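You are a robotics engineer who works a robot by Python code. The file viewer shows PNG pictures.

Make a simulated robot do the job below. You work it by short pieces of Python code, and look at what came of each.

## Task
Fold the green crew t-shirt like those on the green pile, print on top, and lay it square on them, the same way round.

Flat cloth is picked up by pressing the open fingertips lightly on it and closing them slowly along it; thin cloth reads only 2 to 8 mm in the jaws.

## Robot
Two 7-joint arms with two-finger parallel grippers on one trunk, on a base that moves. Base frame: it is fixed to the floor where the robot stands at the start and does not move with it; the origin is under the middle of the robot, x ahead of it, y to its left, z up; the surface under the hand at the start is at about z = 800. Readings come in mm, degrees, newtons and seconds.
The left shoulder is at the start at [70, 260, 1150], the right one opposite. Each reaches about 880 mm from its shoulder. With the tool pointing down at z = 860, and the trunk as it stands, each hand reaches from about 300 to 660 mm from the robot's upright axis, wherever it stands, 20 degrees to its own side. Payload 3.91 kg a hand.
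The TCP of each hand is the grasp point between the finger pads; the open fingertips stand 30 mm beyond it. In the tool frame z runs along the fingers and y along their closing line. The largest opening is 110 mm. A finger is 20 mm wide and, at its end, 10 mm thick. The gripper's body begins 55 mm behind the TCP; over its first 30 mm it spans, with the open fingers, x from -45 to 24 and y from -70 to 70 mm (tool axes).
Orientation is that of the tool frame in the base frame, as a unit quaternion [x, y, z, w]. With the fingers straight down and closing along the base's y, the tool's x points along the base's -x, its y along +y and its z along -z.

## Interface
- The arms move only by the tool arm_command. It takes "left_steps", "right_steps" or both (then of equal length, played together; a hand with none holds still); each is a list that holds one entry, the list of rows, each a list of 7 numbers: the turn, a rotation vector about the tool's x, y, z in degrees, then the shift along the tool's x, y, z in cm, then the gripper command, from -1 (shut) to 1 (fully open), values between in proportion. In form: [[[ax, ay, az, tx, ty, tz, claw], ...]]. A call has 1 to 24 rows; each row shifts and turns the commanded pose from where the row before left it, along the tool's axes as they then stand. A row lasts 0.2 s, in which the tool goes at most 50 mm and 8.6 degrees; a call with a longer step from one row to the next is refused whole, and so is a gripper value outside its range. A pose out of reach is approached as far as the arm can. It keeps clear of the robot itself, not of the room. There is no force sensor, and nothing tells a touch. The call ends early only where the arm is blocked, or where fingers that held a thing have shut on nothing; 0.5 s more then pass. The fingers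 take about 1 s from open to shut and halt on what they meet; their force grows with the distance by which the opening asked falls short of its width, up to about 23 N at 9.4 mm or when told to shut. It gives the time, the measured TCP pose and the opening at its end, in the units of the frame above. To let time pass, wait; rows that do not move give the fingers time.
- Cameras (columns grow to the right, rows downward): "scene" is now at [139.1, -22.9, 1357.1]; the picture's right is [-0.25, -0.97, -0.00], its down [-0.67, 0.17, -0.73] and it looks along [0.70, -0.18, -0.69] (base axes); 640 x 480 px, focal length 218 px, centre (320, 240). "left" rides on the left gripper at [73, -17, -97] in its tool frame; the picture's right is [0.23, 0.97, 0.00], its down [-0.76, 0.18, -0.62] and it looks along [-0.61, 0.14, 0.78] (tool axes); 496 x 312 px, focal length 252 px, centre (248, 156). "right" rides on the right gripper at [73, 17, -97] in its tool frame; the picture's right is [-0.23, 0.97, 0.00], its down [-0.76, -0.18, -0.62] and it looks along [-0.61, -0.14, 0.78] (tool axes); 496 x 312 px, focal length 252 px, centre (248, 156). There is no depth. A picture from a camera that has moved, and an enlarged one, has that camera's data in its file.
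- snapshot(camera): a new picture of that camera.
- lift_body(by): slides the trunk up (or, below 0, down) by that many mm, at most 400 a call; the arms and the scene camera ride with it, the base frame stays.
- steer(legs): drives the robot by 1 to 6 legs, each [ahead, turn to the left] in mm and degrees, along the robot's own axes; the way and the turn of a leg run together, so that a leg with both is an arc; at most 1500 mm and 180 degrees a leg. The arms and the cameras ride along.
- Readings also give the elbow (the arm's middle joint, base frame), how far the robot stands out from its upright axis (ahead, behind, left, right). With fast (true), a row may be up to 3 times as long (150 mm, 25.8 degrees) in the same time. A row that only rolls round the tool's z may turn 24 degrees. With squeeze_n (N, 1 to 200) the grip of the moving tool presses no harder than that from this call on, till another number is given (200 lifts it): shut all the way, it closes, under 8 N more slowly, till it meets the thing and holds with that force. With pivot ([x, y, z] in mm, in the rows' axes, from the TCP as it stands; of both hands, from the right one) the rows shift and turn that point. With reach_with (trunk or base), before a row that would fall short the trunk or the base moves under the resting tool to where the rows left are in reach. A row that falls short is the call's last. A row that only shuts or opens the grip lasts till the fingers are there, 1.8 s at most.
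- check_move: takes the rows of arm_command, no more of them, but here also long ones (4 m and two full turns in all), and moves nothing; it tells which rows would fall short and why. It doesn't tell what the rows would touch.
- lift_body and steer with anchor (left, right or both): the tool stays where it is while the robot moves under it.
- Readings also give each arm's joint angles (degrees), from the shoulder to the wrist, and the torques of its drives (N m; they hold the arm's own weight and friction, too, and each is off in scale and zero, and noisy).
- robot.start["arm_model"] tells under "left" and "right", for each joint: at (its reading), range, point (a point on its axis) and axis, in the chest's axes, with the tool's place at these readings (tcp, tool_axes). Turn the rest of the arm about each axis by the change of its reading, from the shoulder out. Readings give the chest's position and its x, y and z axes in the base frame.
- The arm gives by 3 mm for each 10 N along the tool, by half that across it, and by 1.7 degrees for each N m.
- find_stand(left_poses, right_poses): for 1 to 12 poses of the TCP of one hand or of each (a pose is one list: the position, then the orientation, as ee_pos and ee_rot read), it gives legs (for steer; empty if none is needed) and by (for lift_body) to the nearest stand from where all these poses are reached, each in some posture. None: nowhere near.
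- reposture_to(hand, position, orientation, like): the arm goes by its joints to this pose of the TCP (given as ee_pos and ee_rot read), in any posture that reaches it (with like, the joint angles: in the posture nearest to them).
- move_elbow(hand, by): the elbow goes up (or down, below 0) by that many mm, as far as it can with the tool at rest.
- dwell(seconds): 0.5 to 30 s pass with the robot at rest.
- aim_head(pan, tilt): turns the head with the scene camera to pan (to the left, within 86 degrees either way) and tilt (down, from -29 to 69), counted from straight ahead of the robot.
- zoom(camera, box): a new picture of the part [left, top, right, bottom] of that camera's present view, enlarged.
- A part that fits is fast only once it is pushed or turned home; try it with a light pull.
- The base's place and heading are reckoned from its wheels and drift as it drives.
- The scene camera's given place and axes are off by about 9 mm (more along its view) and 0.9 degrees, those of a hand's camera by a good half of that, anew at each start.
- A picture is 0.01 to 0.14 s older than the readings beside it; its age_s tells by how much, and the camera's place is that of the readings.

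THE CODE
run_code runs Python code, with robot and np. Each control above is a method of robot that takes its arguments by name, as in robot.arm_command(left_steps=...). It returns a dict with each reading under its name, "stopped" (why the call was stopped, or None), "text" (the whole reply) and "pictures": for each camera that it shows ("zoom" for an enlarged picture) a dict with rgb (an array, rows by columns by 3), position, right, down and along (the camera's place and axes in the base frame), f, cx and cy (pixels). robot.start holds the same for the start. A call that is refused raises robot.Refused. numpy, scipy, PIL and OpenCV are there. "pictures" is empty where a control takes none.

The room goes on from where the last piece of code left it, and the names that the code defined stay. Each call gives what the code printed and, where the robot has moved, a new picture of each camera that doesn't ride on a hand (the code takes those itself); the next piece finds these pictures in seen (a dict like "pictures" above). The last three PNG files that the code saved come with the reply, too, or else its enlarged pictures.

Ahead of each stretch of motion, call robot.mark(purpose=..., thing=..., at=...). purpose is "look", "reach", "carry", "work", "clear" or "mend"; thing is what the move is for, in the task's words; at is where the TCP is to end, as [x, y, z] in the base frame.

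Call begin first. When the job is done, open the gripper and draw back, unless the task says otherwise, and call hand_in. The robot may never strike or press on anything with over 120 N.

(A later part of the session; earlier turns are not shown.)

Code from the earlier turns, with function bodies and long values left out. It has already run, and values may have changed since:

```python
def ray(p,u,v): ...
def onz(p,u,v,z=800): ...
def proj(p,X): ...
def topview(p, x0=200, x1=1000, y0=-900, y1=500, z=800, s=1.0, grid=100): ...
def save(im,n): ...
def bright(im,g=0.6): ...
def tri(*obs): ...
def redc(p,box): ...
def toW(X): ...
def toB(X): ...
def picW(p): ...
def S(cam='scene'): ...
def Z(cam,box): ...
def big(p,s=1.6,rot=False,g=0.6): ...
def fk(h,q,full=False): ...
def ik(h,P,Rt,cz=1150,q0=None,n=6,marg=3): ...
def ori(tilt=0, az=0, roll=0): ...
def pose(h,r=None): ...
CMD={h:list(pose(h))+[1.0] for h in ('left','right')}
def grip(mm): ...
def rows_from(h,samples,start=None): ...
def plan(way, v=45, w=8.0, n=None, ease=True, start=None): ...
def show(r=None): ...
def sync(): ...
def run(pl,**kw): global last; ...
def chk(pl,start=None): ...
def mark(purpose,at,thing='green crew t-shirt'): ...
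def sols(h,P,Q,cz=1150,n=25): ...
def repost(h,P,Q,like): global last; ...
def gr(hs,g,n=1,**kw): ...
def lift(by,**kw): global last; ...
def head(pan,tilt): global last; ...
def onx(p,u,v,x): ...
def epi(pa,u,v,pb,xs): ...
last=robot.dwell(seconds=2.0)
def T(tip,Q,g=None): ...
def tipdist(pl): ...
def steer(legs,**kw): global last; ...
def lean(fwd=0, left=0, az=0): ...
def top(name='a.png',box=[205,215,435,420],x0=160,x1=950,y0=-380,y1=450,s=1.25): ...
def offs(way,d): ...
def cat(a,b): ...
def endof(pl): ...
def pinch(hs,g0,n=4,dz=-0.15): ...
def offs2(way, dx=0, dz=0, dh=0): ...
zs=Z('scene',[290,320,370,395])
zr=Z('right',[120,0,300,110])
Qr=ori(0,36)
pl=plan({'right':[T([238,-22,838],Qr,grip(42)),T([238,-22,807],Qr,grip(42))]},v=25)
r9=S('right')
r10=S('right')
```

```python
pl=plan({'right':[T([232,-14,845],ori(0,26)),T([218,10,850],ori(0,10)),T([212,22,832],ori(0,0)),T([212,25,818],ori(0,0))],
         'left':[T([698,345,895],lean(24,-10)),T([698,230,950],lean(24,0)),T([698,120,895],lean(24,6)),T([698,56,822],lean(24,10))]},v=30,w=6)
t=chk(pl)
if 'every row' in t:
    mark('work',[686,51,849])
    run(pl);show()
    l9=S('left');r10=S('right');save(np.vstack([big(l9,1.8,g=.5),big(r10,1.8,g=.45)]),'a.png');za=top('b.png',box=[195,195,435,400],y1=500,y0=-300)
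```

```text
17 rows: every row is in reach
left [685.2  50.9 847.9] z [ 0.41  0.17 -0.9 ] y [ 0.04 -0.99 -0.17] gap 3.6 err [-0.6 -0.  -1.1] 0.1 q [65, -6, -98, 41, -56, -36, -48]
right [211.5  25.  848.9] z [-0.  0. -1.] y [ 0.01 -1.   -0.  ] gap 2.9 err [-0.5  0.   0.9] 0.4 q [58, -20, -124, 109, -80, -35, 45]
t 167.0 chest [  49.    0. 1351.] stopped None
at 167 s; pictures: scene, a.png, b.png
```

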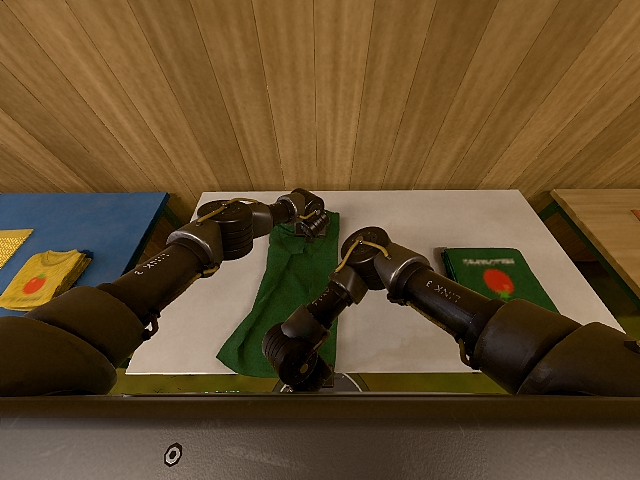

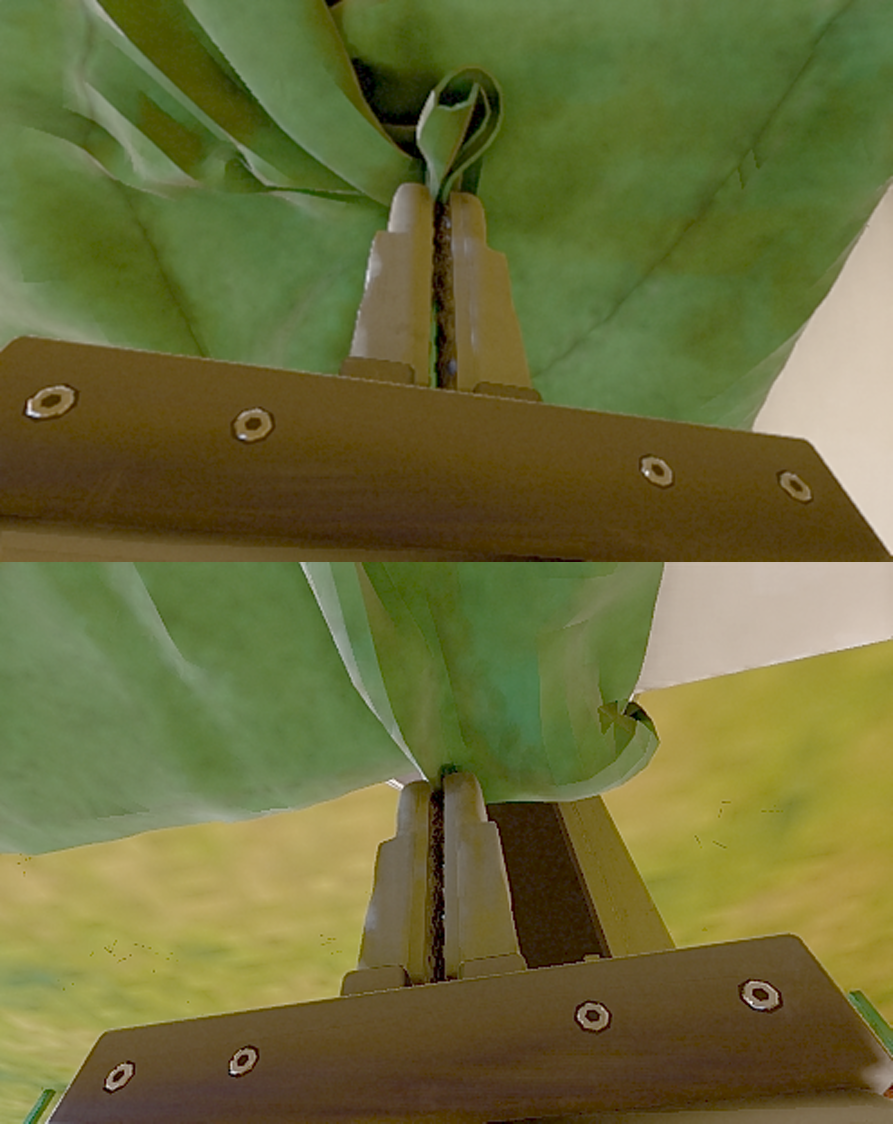

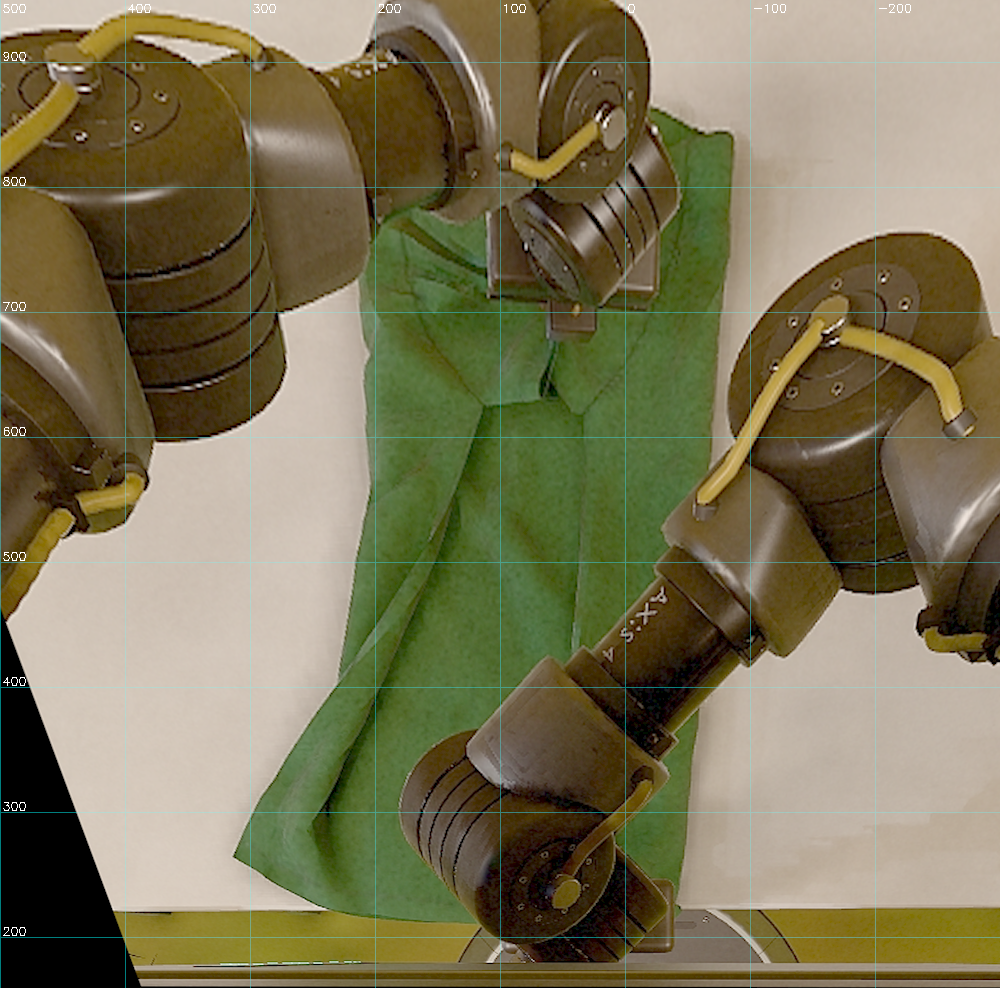

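```python
pl=plan({'right':[T([208,16,836],ori(0,0)),T([207,10,815],ori(0,0))],'left':[T([698,60,822],lean(24,10)),T([698,63,817],lean(24,10))]},v=14)
run(pl)
Pl,Ql,_=CMD['left'];Pr,Qr,_=CMD['right']
run({'left':[(Pl+[0,0,.3],Ql,grip(16)),(Pl+[0,0,1],Ql,grip(32)),(Pl+[0,0,4],Ql,grip(32))],'right':[(Pr+[0,0,.3],Qr,grip(16)),(Pr+[0,0,1],Qr,grip(32)),(Pr+[0,0,4],Qr,grip(32))]})
pl=plan({'left':[T([685,62,875],Ql,grip(36)),T([480,230,900],lean(10,-8),grip(44)),T([290,310,880],lean(0,-15),grip(44))],
         'right':[T([212,5,865],lean(0,5),grip(36)),T([270,-90,880],lean(0,18),grip(44)),T([400,-200,900],lean(10,20),grip(44))]},v=48)
t=chk(pl)
if 'every row' in t:
    mark('reach',[275,290,850])
    run(pl);show()
    l9=S('left');save(big(l9,2,g=.5),'a.png');za=top('b.png',box=[195,195,435,400],y1=500,y0=-300)
```

```text
13 rows: every row is in reach
left [290.1 317.8 910.3] z [-0.   -0.25 -0.97] y [ 0.   -0.97  0.25] gap 42.4 err [0.1 0.  1.3] 0.4 q [56, 70, -104, 136, -48, -31, -41]
right [ 395.7 -209.9  928.1] z [ 0.17  0.34 -0.92] y [ 0.03 -0.94 -0.34] gap 42.8 err [0.8 0.3 0.4] 0.4 q [67, 51, -107, 131, -45, -35, -30]
t 178.1 chest [  49.    0. 1350.] stopped None
at 178 s; pictures: scene, a.png, b.png
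```

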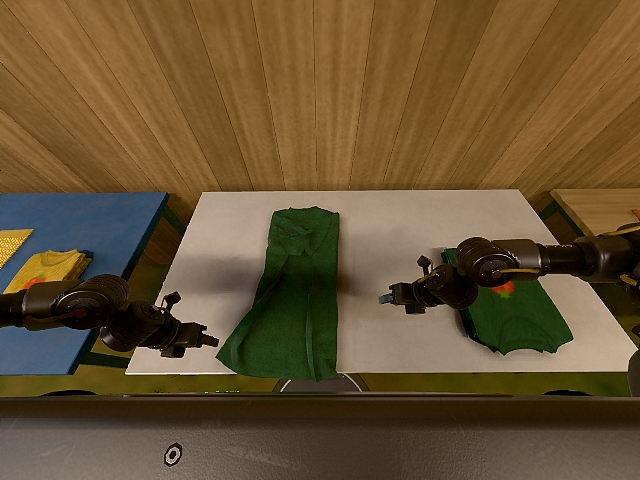

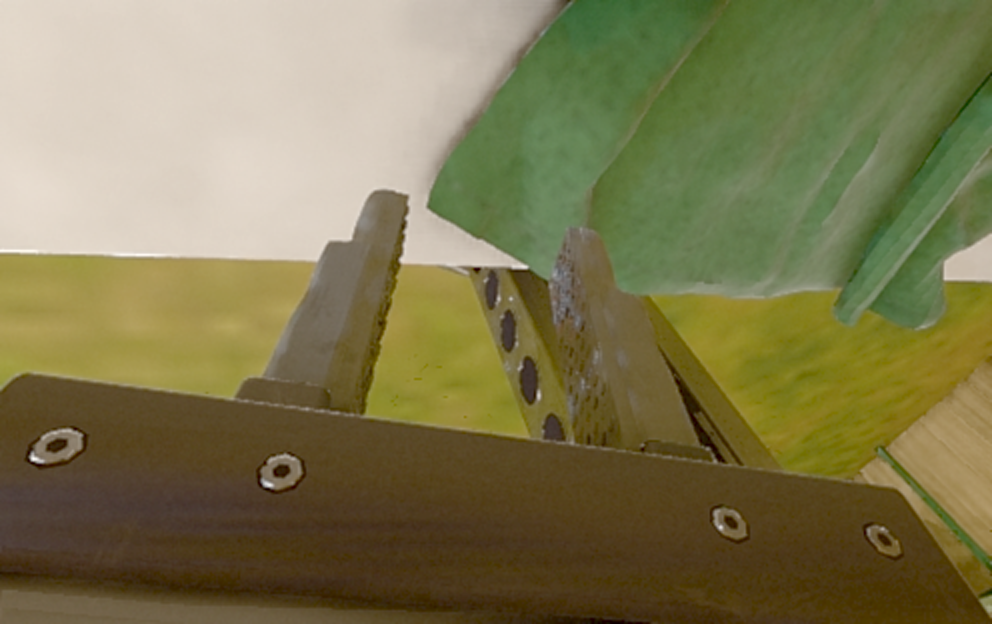

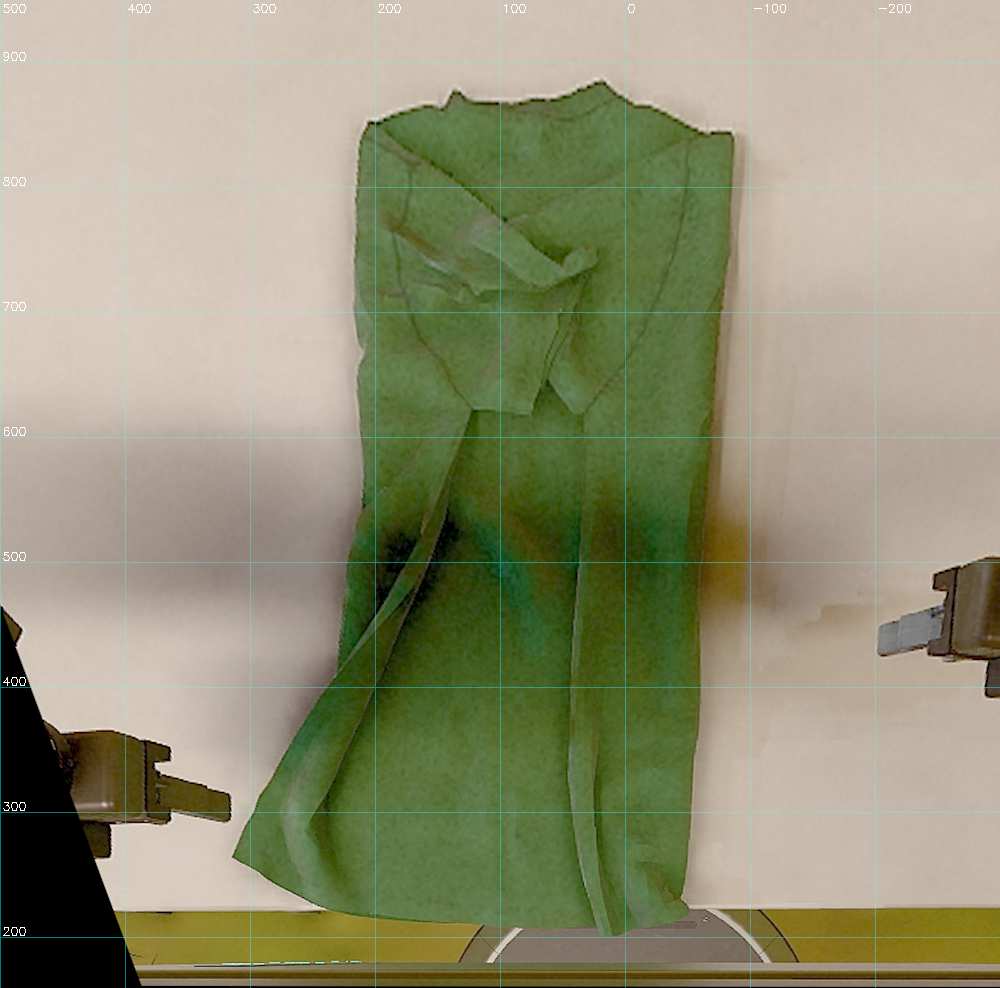

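```python
zs=Z('scene',[205,300,295,390]);save(big(zs,1.5,g=.4),'a.png')
u=proj(za,[265,314,803]);print(tri((za,*u),(l9,428/2,207/2)))
for a in [(443,167),(500,88)]:
    print([(zz,onz(l9,a[0]/2,a[1]/2,zz).round().tolist(),(proj(zs,onz(l9,a[0]/2,a[1]/2,zz))*1.5).round().tolist()) for zz in (803,815,827,839)])
```

```text
(array([262.4, 313.1, 810.1]), [2.7, 2.7])
[(803, [276.0, 310.0, 803.0], [221.0, 425.0]), (815, [281.0, 313.0, 815.0], [205.0, 404.0]), (827, [286.0, 316.0, 827.0], [188.0, 383.0]), (839, [292.0, 319.0, 839.0], [171.0, 362.0])]
[(803, [310.0, 293.0, 803.0], [288.0, 325.0]), (815, [314.0, 297.0, 815.0], [269.0, 310.0]), (827, [317.0, 301.0, 827.0], [249.0, 294.0]), (839, [320.0, 305.0, 839.0], [228.0, 279.0])]
at 178 s; pictures: a.png
```

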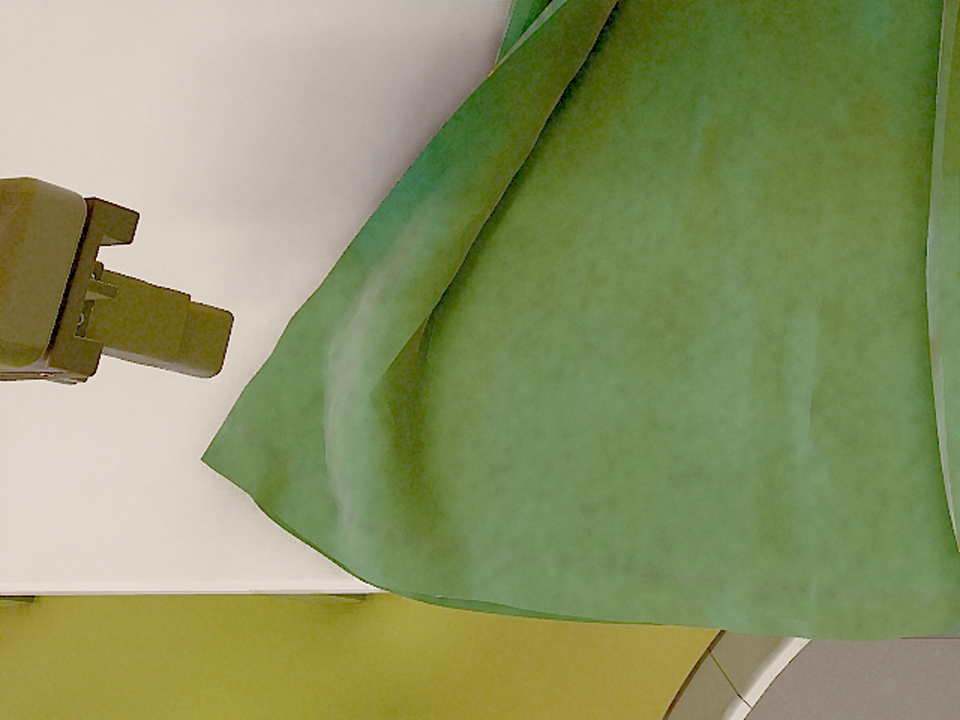

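```python
Qc=ori(0,-24)
p0=plan({'left':[T([275,298,835],Qc,grip(44)),T([275,298,801.5],Qc,grip(44))]},v=28)
p1=plan({'left':[T([266,290,840],lean(0,-4,-18)),T([243,250,856],lean(0,-2,-8)),T([228,208,842],lean(0,10,-6)),T([225,190,816],lean(0,16,-6))]},v=18,w=6,start=endof(p0))
t=chk(cat(p0,p1))
if 'every row' in t:
    run(p0);l8=S('left');pinch(['left'],44);show()
    if last['left_finger_gap']>1.5:
        mark('work',[225,182,845])
        p1=plan({'left':[T([266,290,840],lean(0,-4,-18)),T([243,250,856],lean(0,-2,-8)),T([228,208,842],lean(0,10,-6)),T([225,190,816],lean(0,16,-6))]},v=18,w=6)
        run(p1);show()
    l9=S('left');save(np.vstack([big(l8,1.8,g=.5),big(l9,1.8,g=.45)]),'a.png');za=top('b.png',box=[195,195,435,400],y1=500,y0=-300)
```

```text
17 rows: every row is in reach
left [274.8 298.3 832.7] z [-0. -0. -1.] y [-0.41 -0.91  0.  ] gap 2.7 err [-0.2  0.3  1.3] 0.3 q [50, 50, -109, 127, -60, -49, -47]
right [ 395. -210.  928.] z [ 0.17  0.34 -0.92] y [ 0.03 -0.94 -0.34] gap 42.8 err [0.1 0.2 0.3] 0.4 q [67, 51, -107, 131, -45, -35, -30]
t 182.3 chest [  49.   -0. 1350.] stopped None
left [224.  181.6 845.5] z [-0.    0.28 -0.96] y [-0.11 -0.96 -0.27] gap 2.7 err [-1.  -0.1  0.7] 0.1 q [65, -11, -144, 127, -77, -36, 51]
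right [ 395.3 -209.5  927.9] z [ 0.17  0.34 -0.92] y [ 0.04 -0.94 -0.34] gap 42.8 err [0.4 0.7 0.2] 0.4 q [66, 51, -107, 131, -44, -36, -30]
t 185.0 chest [  49.    0. 1350.] stopped None
at 185 s; pictures: scene, a.png, b.png
```

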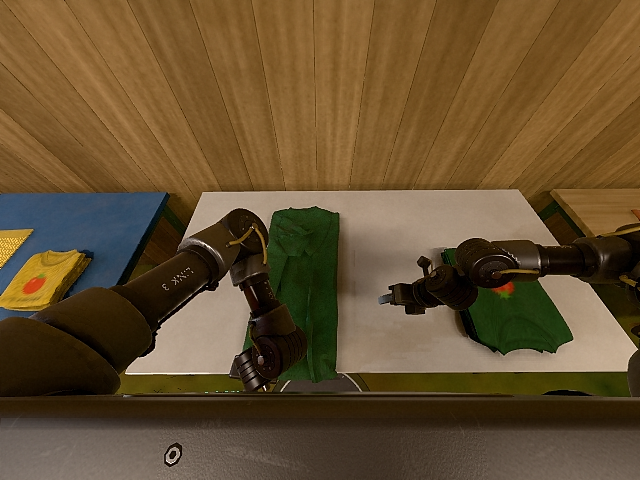

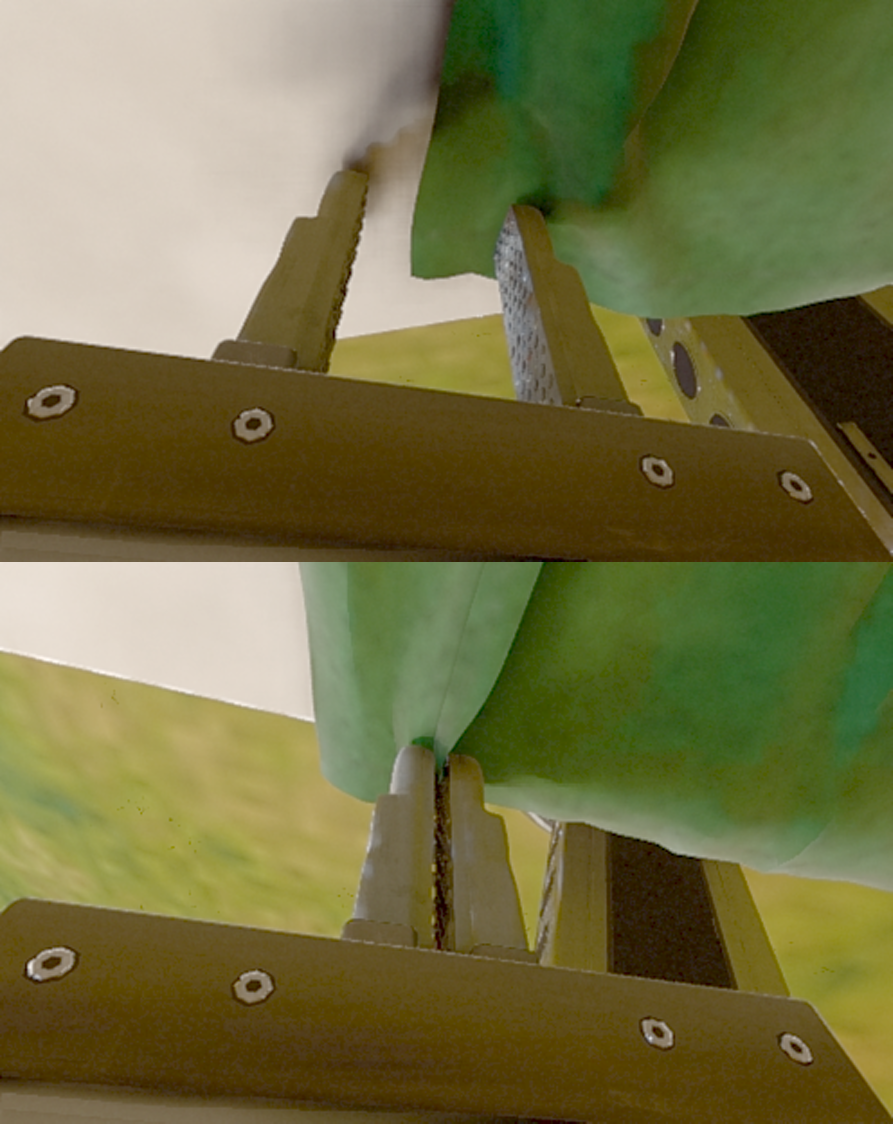

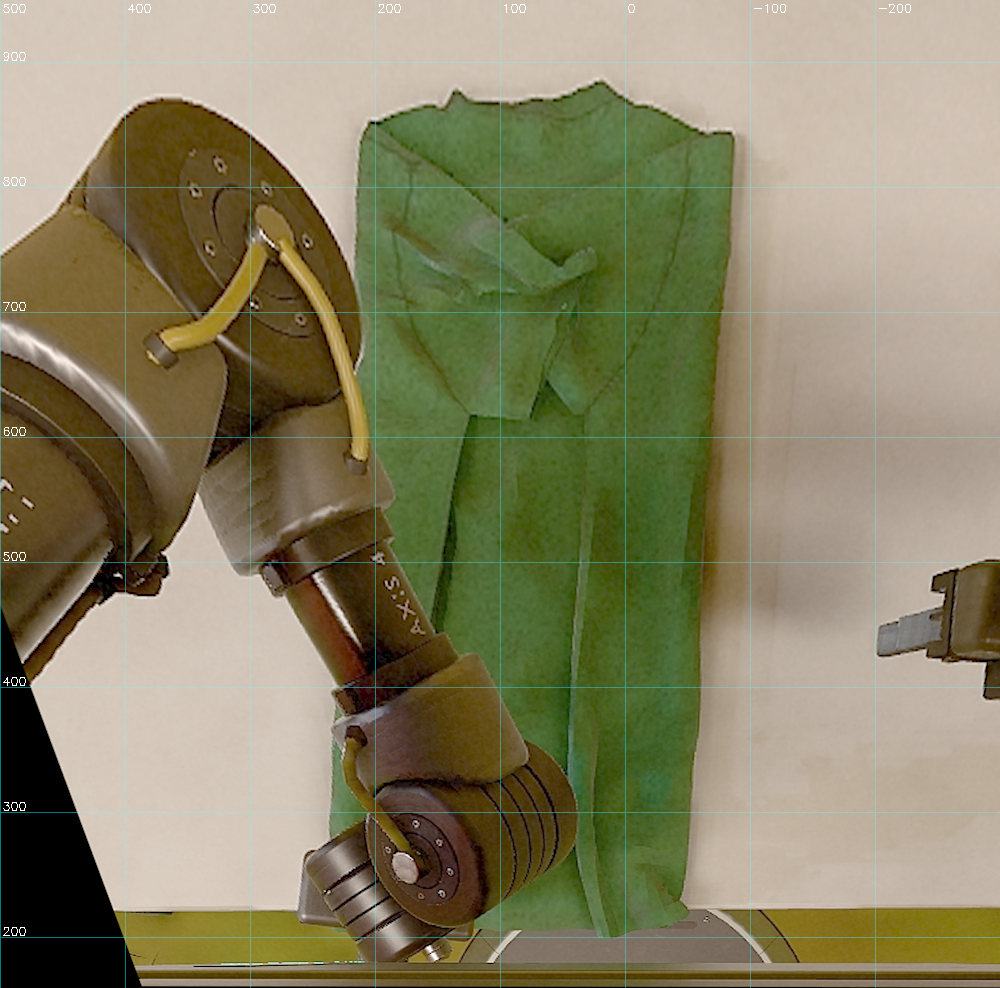

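```python
def OL(t,az,roll): return ori(t,-az,roll)     # left hand, az counted inward
def OR(t,az,roll): return ori(t,az,-roll)     # mirror image for the right hand
def both(ws):
    return {'left':[T([x,yl,z],OL(*o),g) for x,yl,yr,z,o,g in ws],'right':[T([x-5,yr,z],OR(*o),g) for x,yl,yr,z,o,g in ws]}
go={'left':[T([228,192,858],lean(0,8,-6),grip(36)),T([420,230,920],OL(12,10,-75),grip(46)),T([620,235,980],OL(28,20,-140),grip(46)),T([770,222,990],OL(35,20,-180),grip(46))],
    'right':[T([420,-195,905],lean(10,16,-15),grip(46)),T([520,-160,930],OR(15,10,-75),grip(46)),T([650,-120,980],OR(28,20,-140),grip(46)),T([765,-95,990],OR(35,20,-180),grip(46))]}
fold=both([(828,202,-75,808,(35,20,180),None),(810,203,-72,862,(55,55,180),None),(750,205,-68,912,(66,80,205),None),(620,210,-62,928,(62,92,255),None),(400,220,-50,905,(56,97,270),None),(280,228,-42,865,(52,97,270),None),(222,231,-39,828,(50,97,270),None)])
for dz in (-120,-70):
    f2=offs2(fold,0,dz,0)
    pl=plan({h:go[h]+f2[h] for h in go},v=48,w=12)
    # check in finer pieces is not possible from here; thin out evenly
    print(dz);chk(pl)
```

```text
-120
39 rows: every row is in reach
-70
40 rows: every row is in reach
at 185 s; pictures: scene
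```

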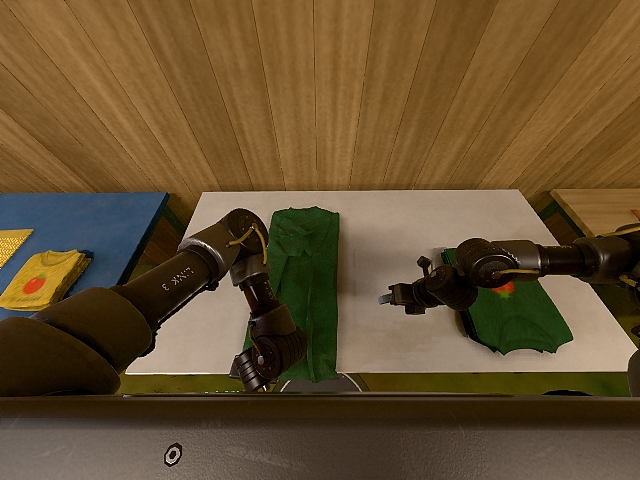

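```python
mark('reach',[812,208,833])
Pl,Ql,_=CMD['left']
run({'left':[(Pl+[0,0,.3],Ql,grip(16)),(Pl+[0,-1,1],Ql,grip(32)),(Pl+[0,-2,3],Ql,grip(32))]})
go['left'][-1]=T([790,216,955],OL(35,20,-180),grip(46));go['right'][-1]=T([785,-89,955],OR(35,20,-180),grip(46))
pl=plan(go,v=55,w=13);t=chk(pl)
if 'every row' in t:
    run(pl,fast=True);lift(-90)
    l9=S('left');r10=S('right');save(np.vstack([big(l9,1.8,g=.5),big(r10,1.8,g=.45)]),'a.png');za=top('b.png',box=[195,165,435,400],y1=500,y0=-300)
```

```text
16 rows: every row is in reach
left [773.4 221.3 889.6] z [ 0.53 -0.2  -0.82] y [ 0.35  0.94 -0.  ] gap 46.6 err [0. 0. 0.] 0.0 q [80, 28, -104, 69, -36, -13, 107]
right [767.7 -94.  890.7] z [ 0.54  0.2  -0.82] y [-0.34  0.94  0.  ] gap 45.8 err [0. 0. 0.] 0.0 q [73, 15, -88, 64, -45, -27, 105]
t 191.9 chest [  48.   -0. 1261.] stopped None
at 192 s; pictures: scene, a.png, b.png
```

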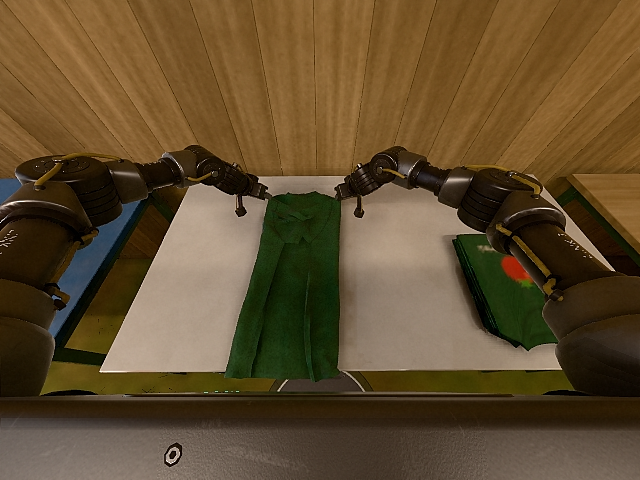

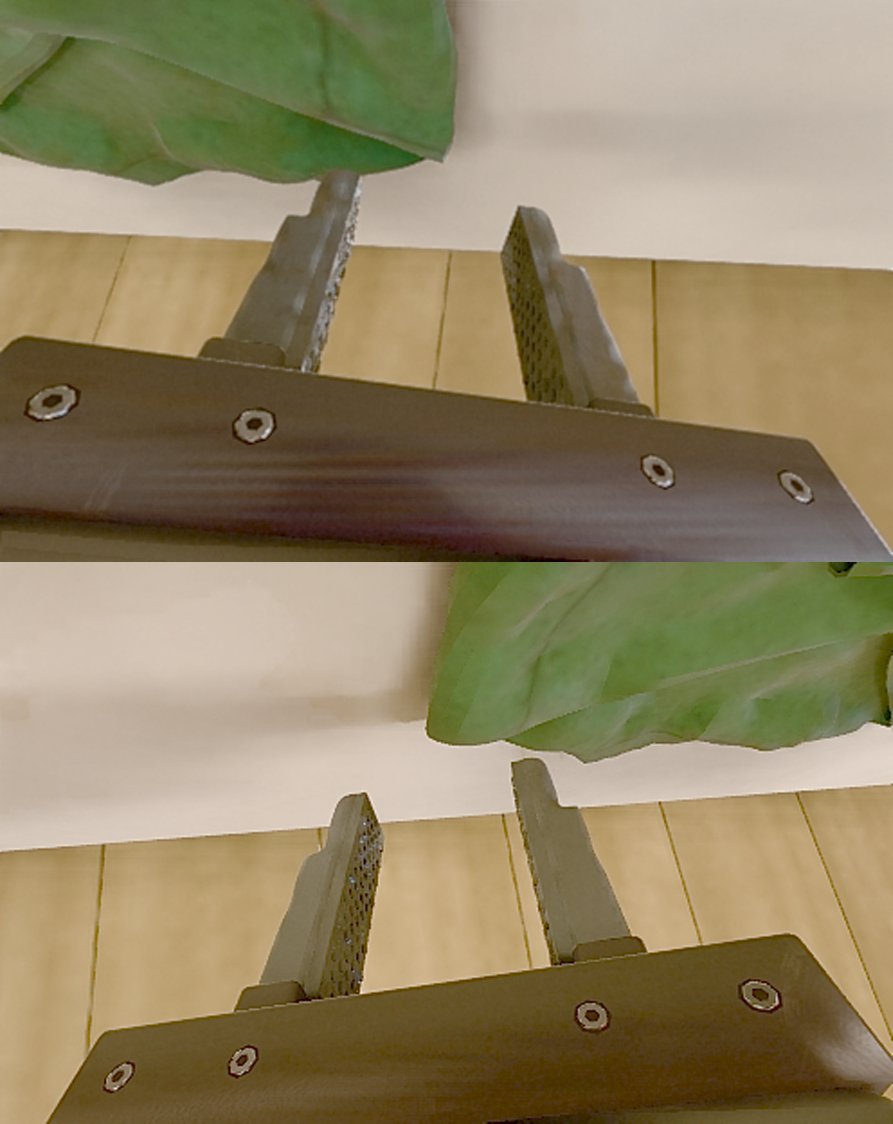

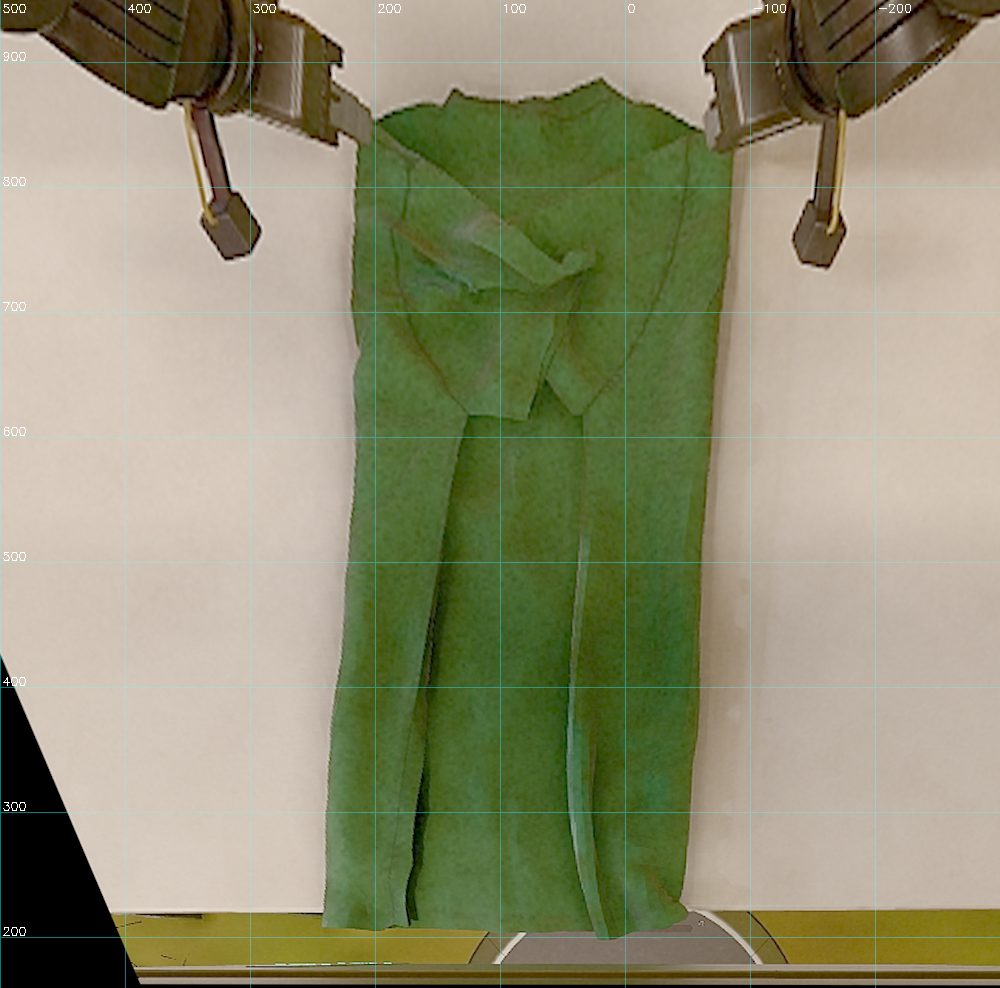

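```python
for zz in (805,812,819):
    print(zz,'L',[onz(l9,a[0]/1.8,a[1]/1.8,zz).round().tolist() for a in [(443,160),(455,100),(450,20)]],'R',[onz(r10,a[0]/1.8,(a[1]-562)/1.8,zz).round().tolist() for a in [(428,733),(440,640),(455,570)]])
print('scene',[onz(za,*proj(za,[x,y,803]),812).round().tolist() for x,y in ((852,205),(800,214),(843,-86),(780,-83))])
zs=Z('scene',[255,180,355,255]);save(big(zs,1.6,g=.45),'a.png')
```

```text
805 L [[850.0, 196.0, 805.0], [807.0, 208.0, 805.0], [769.0, 212.0, 805.0]] R [[857.0, -77.0, 805.0], [791.0, -80.0, 805.0], [760.0, -80.0, 805.0]]
812 L [[839.0, 199.0, 812.0], [798.0, 210.0, 812.0], [763.0, 214.0, 812.0]] R [[845.0, -79.0, 812.0], [783.0, -82.0, 812.0], [754.0, -82.0, 812.0]]
819 L [[828.0, 201.0, 819.0], [790.0, 212.0, 819.0], [757.0, 216.0, 819.0]] R [[834.0, -81.0, 819.0], [775.0, -84.0, 819.0], [748.0, -84.0, 819.0]]
scene [[843.0, 202.0, 812.0], [791.0, 211.0, 812.0], [834.0, -85.0, 812.0], [772.0, -82.0, 812.0]]
at 192 s; pictures: a.png
```

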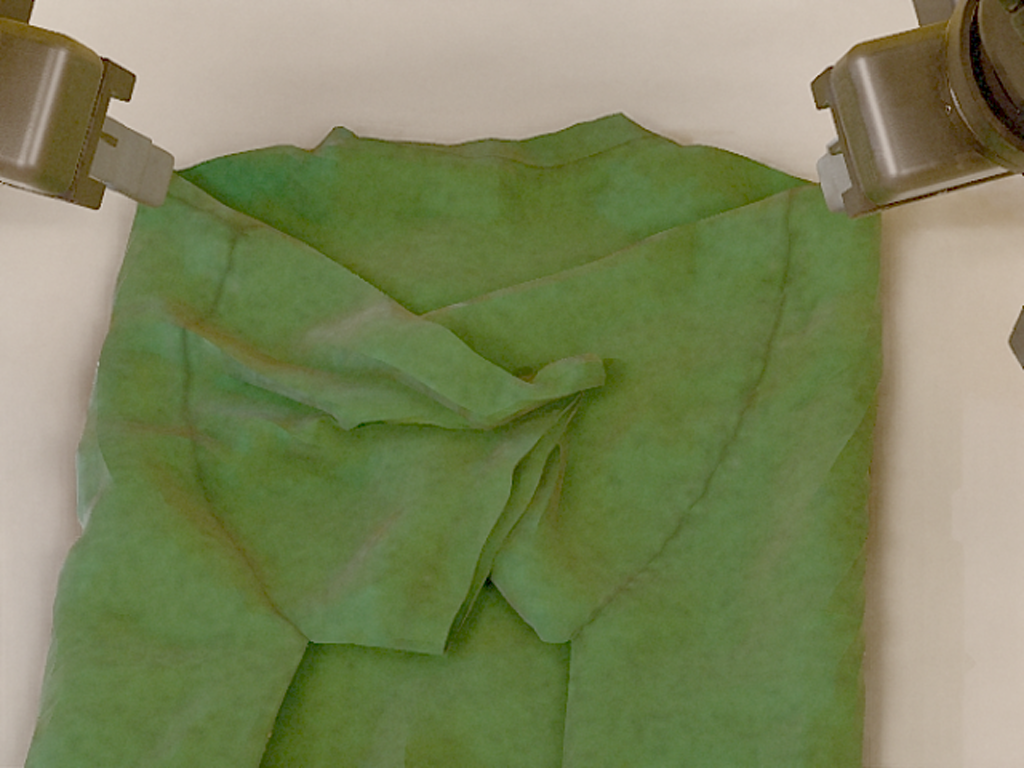

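```python
QL=OL(35,18,180);QR=OR(35,18,180)
pl=plan({'left':[T([815,200,835],QL,grip(46)),T([825,196,807.5],QL,grip(46))],'right':[T([810,-75,835],QR,grip(46)),T([820,-71,807.5],QR,grip(46))]},v=22)
t=chk(pl)
if 'every row' in t:
    run(pl);l8=S('left');r9=S('right')
    pinch(['left','right'],46);show()
    l9=S('left');r10=S('right')
    save(np.vstack([np.hstack([big(l8,1.2,g=.5),big(r9,1.2,g=.5)]),np.hstack([big(l9,1.2,g=.5),big(r10,1.2,g=.5)])]),'a.png')
    zs=Z('scene',[255,180,355,255]);save(big(zs,1.6,g=.45),'b.png')
```

```text
5 rows: every row is in reach
left [808.3 200.6 833.3] z [ 0.55 -0.18 -0.82] y [0.31 0.95 0.  ] gap 4.6 err [-0.4 -0.7  1.4] 0.4 q [74, 17, -104, 48, -31, -8, 102]
right [803.3 -75.3 833.6] z [ 0.55  0.18 -0.82] y [-0.32  0.95  0.  ] gap 4.3 err [-0.3  1.   1.7] 0.5 q [69, 3, -90, 37, -36, -18, 95]
t 201.2 chest [  48.    0. 1261.] stopped None
at 201 s; pictures: scene, a.png, b.png
```

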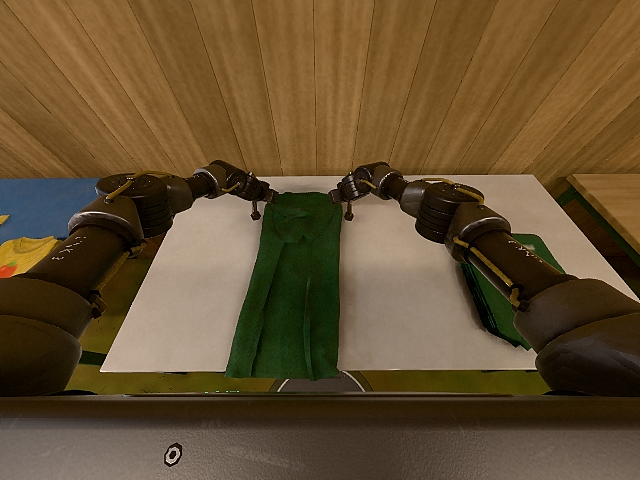

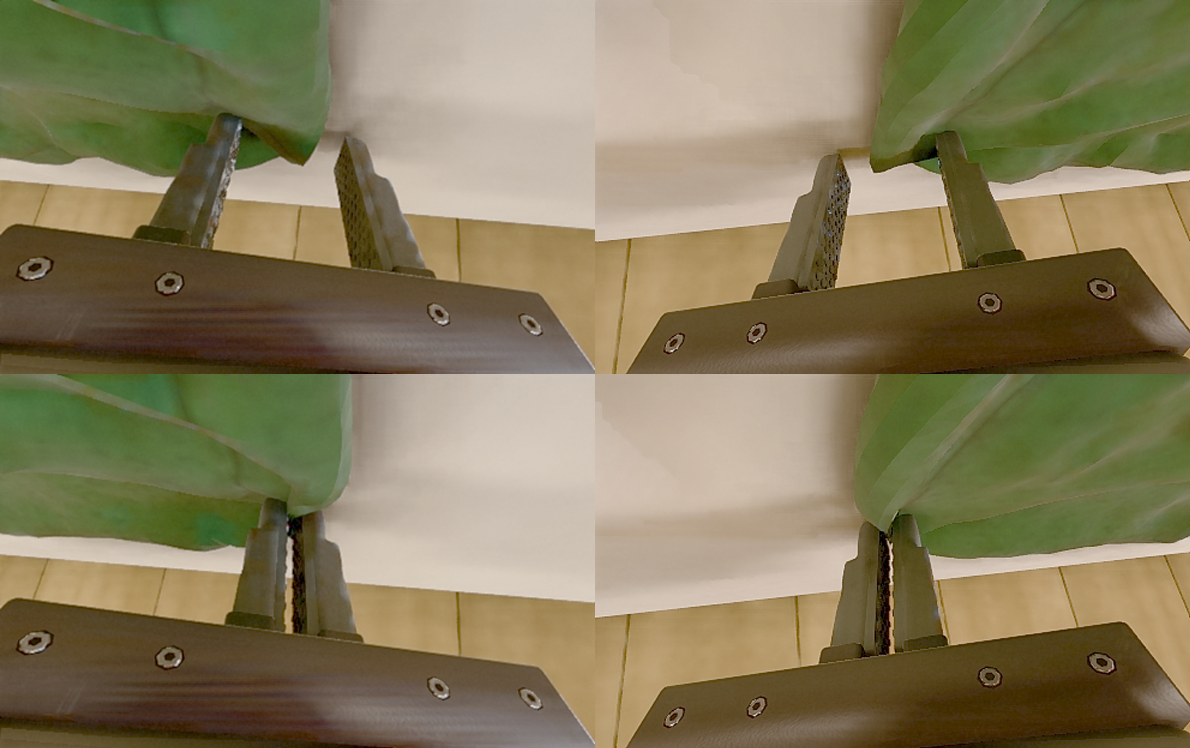

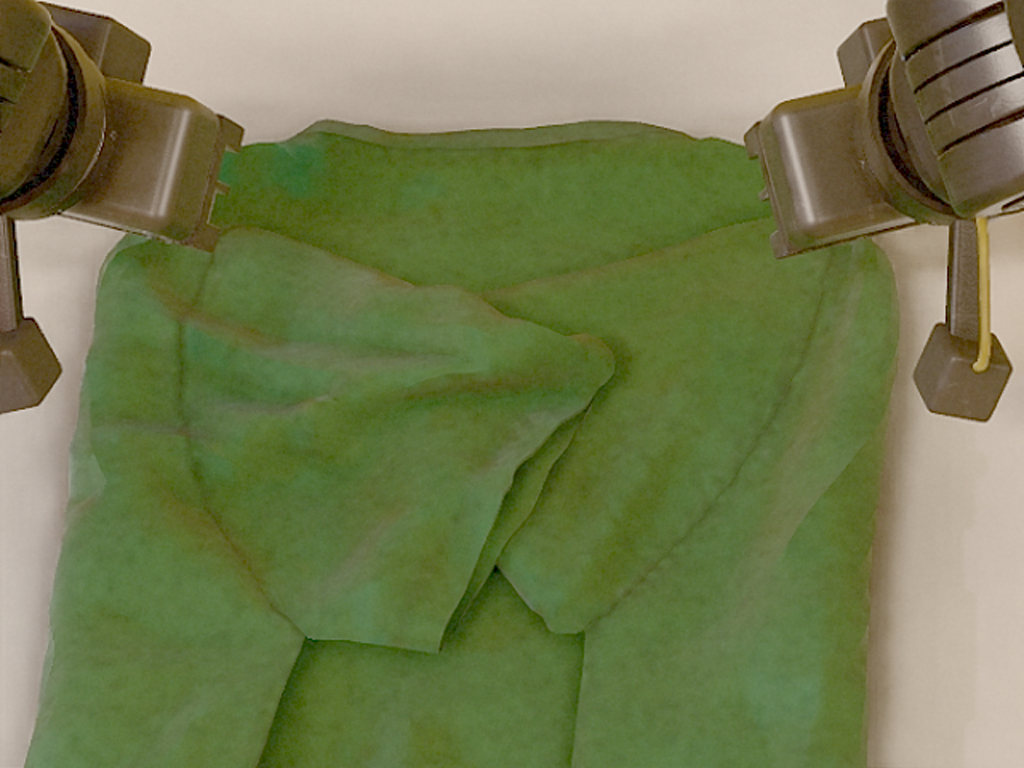

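```python
f1=both([(812,196,-70,862,(52,52,180),None),(750,200,-65,915,(64,78,205),None),(600,207,-58,935,(62,92,258),None),(430,216,-49,915,(56,96,270),None)])
f2=both([(290,224,-41,872,(52,97,270),None),(226,227,-38,834,(50,97,270),None)])
p1=plan(f1,v=36,w=8);p2=plan(f2,v=30,start=endof(p1));t=chk(cat(p1,p2))
if 'every row' in t:
    mark('work',[230,250,855])
    run(p1);show()
    l9=S('left');r10=S('right');save(np.vstack([big(l9,1.8,g=.5),big(r10,1.8,g=.45)]),'a.png')
    zs=Z('scene',[170,190,430,400]);save(big(zs,1.7,g=.5),'b.png')
```

```text
33 rows: every row is in reach
left [432.2 239.4 930.5] z [-0.09 -0.83 -0.56] y [-0.06 -0.56  0.83] gap 4.2 err [-0.4 -1.4 -1.3] 0.1 q [86, 64, -123, 116, -19, 25, -46]
right [428.5 -75.4 933.3] z [-0.09  0.82 -0.56] y [ 0.06 -0.56 -0.83] gap 3.8 err [ 0.9 -1.7  1.5] 0.2 q [83, 42, -122, 122, -9, 3, -31]
t 206.5 chest [  50.    0. 1260.] stopped None
at 207 s; pictures: scene, a.png, b.png
```

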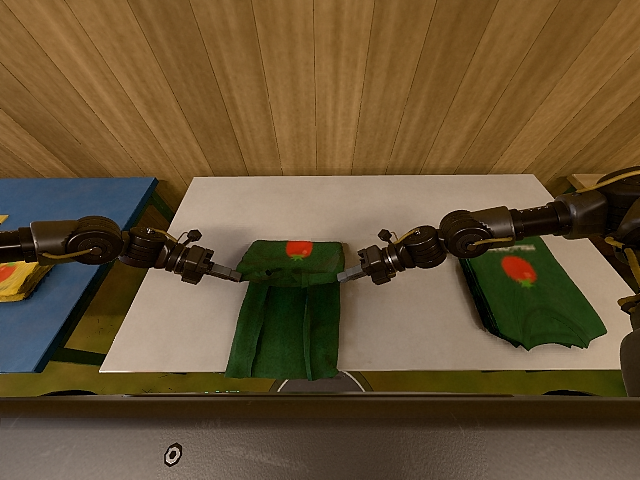

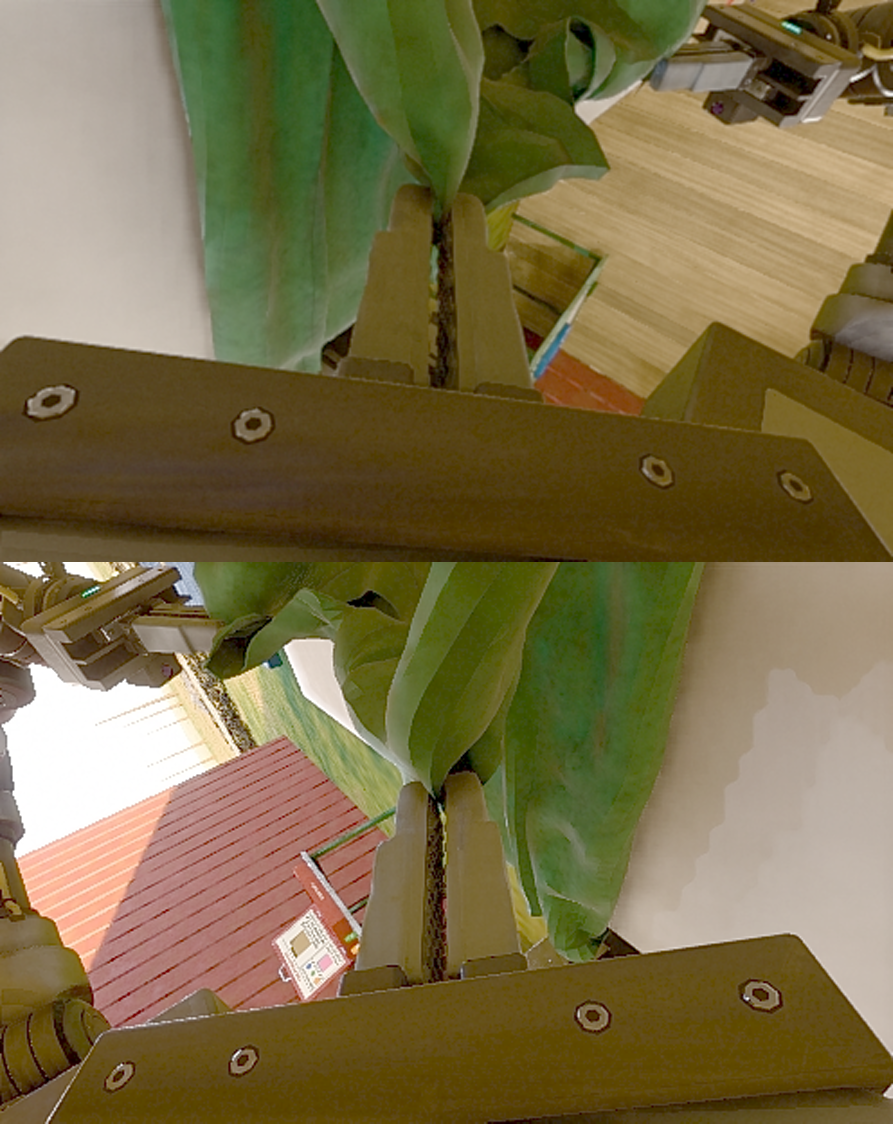

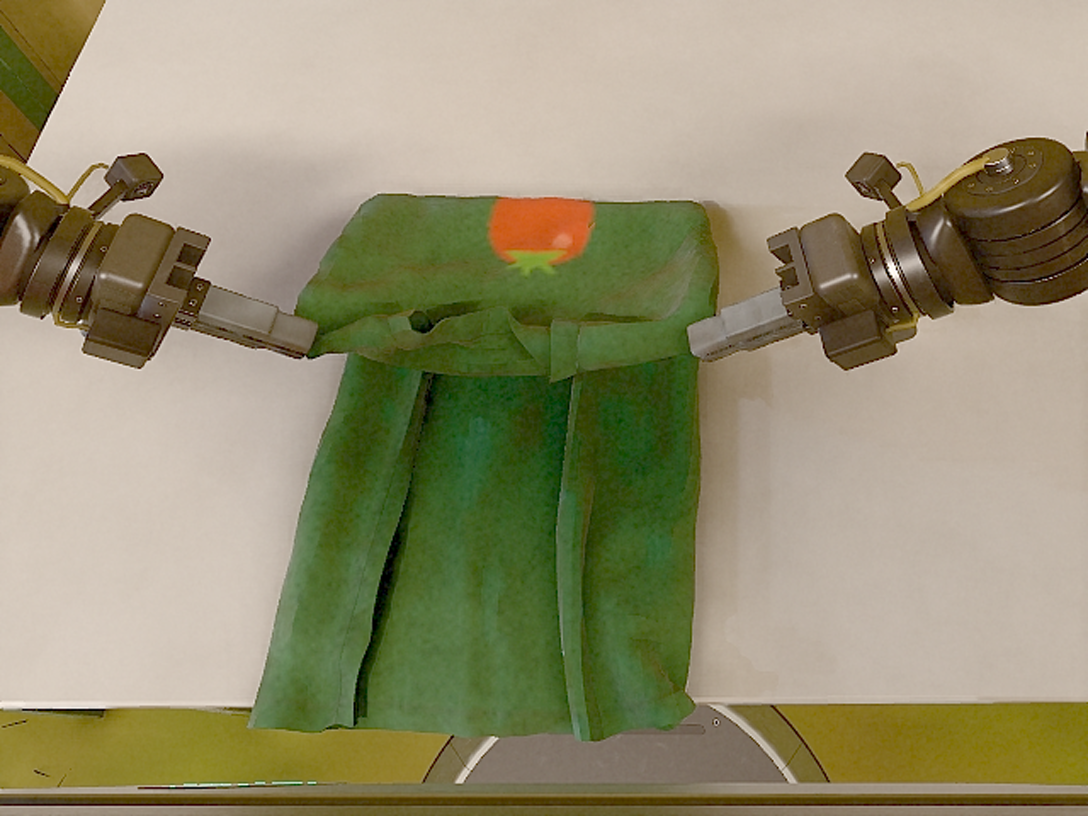

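```python
zs=Z('scene',[232,235,348,305]);save(big(zs,1.8,g=.42),'a.png')
zl=Z('left',[230,0,400,130]);zr=Z('right',[90,0,260,130]);save(np.vstack([big(zl,1.8,g=.45),big(zr,1.8,g=.45)]),'b.png')
```

```text
at 208 s; pictures: a.png, b.png
```

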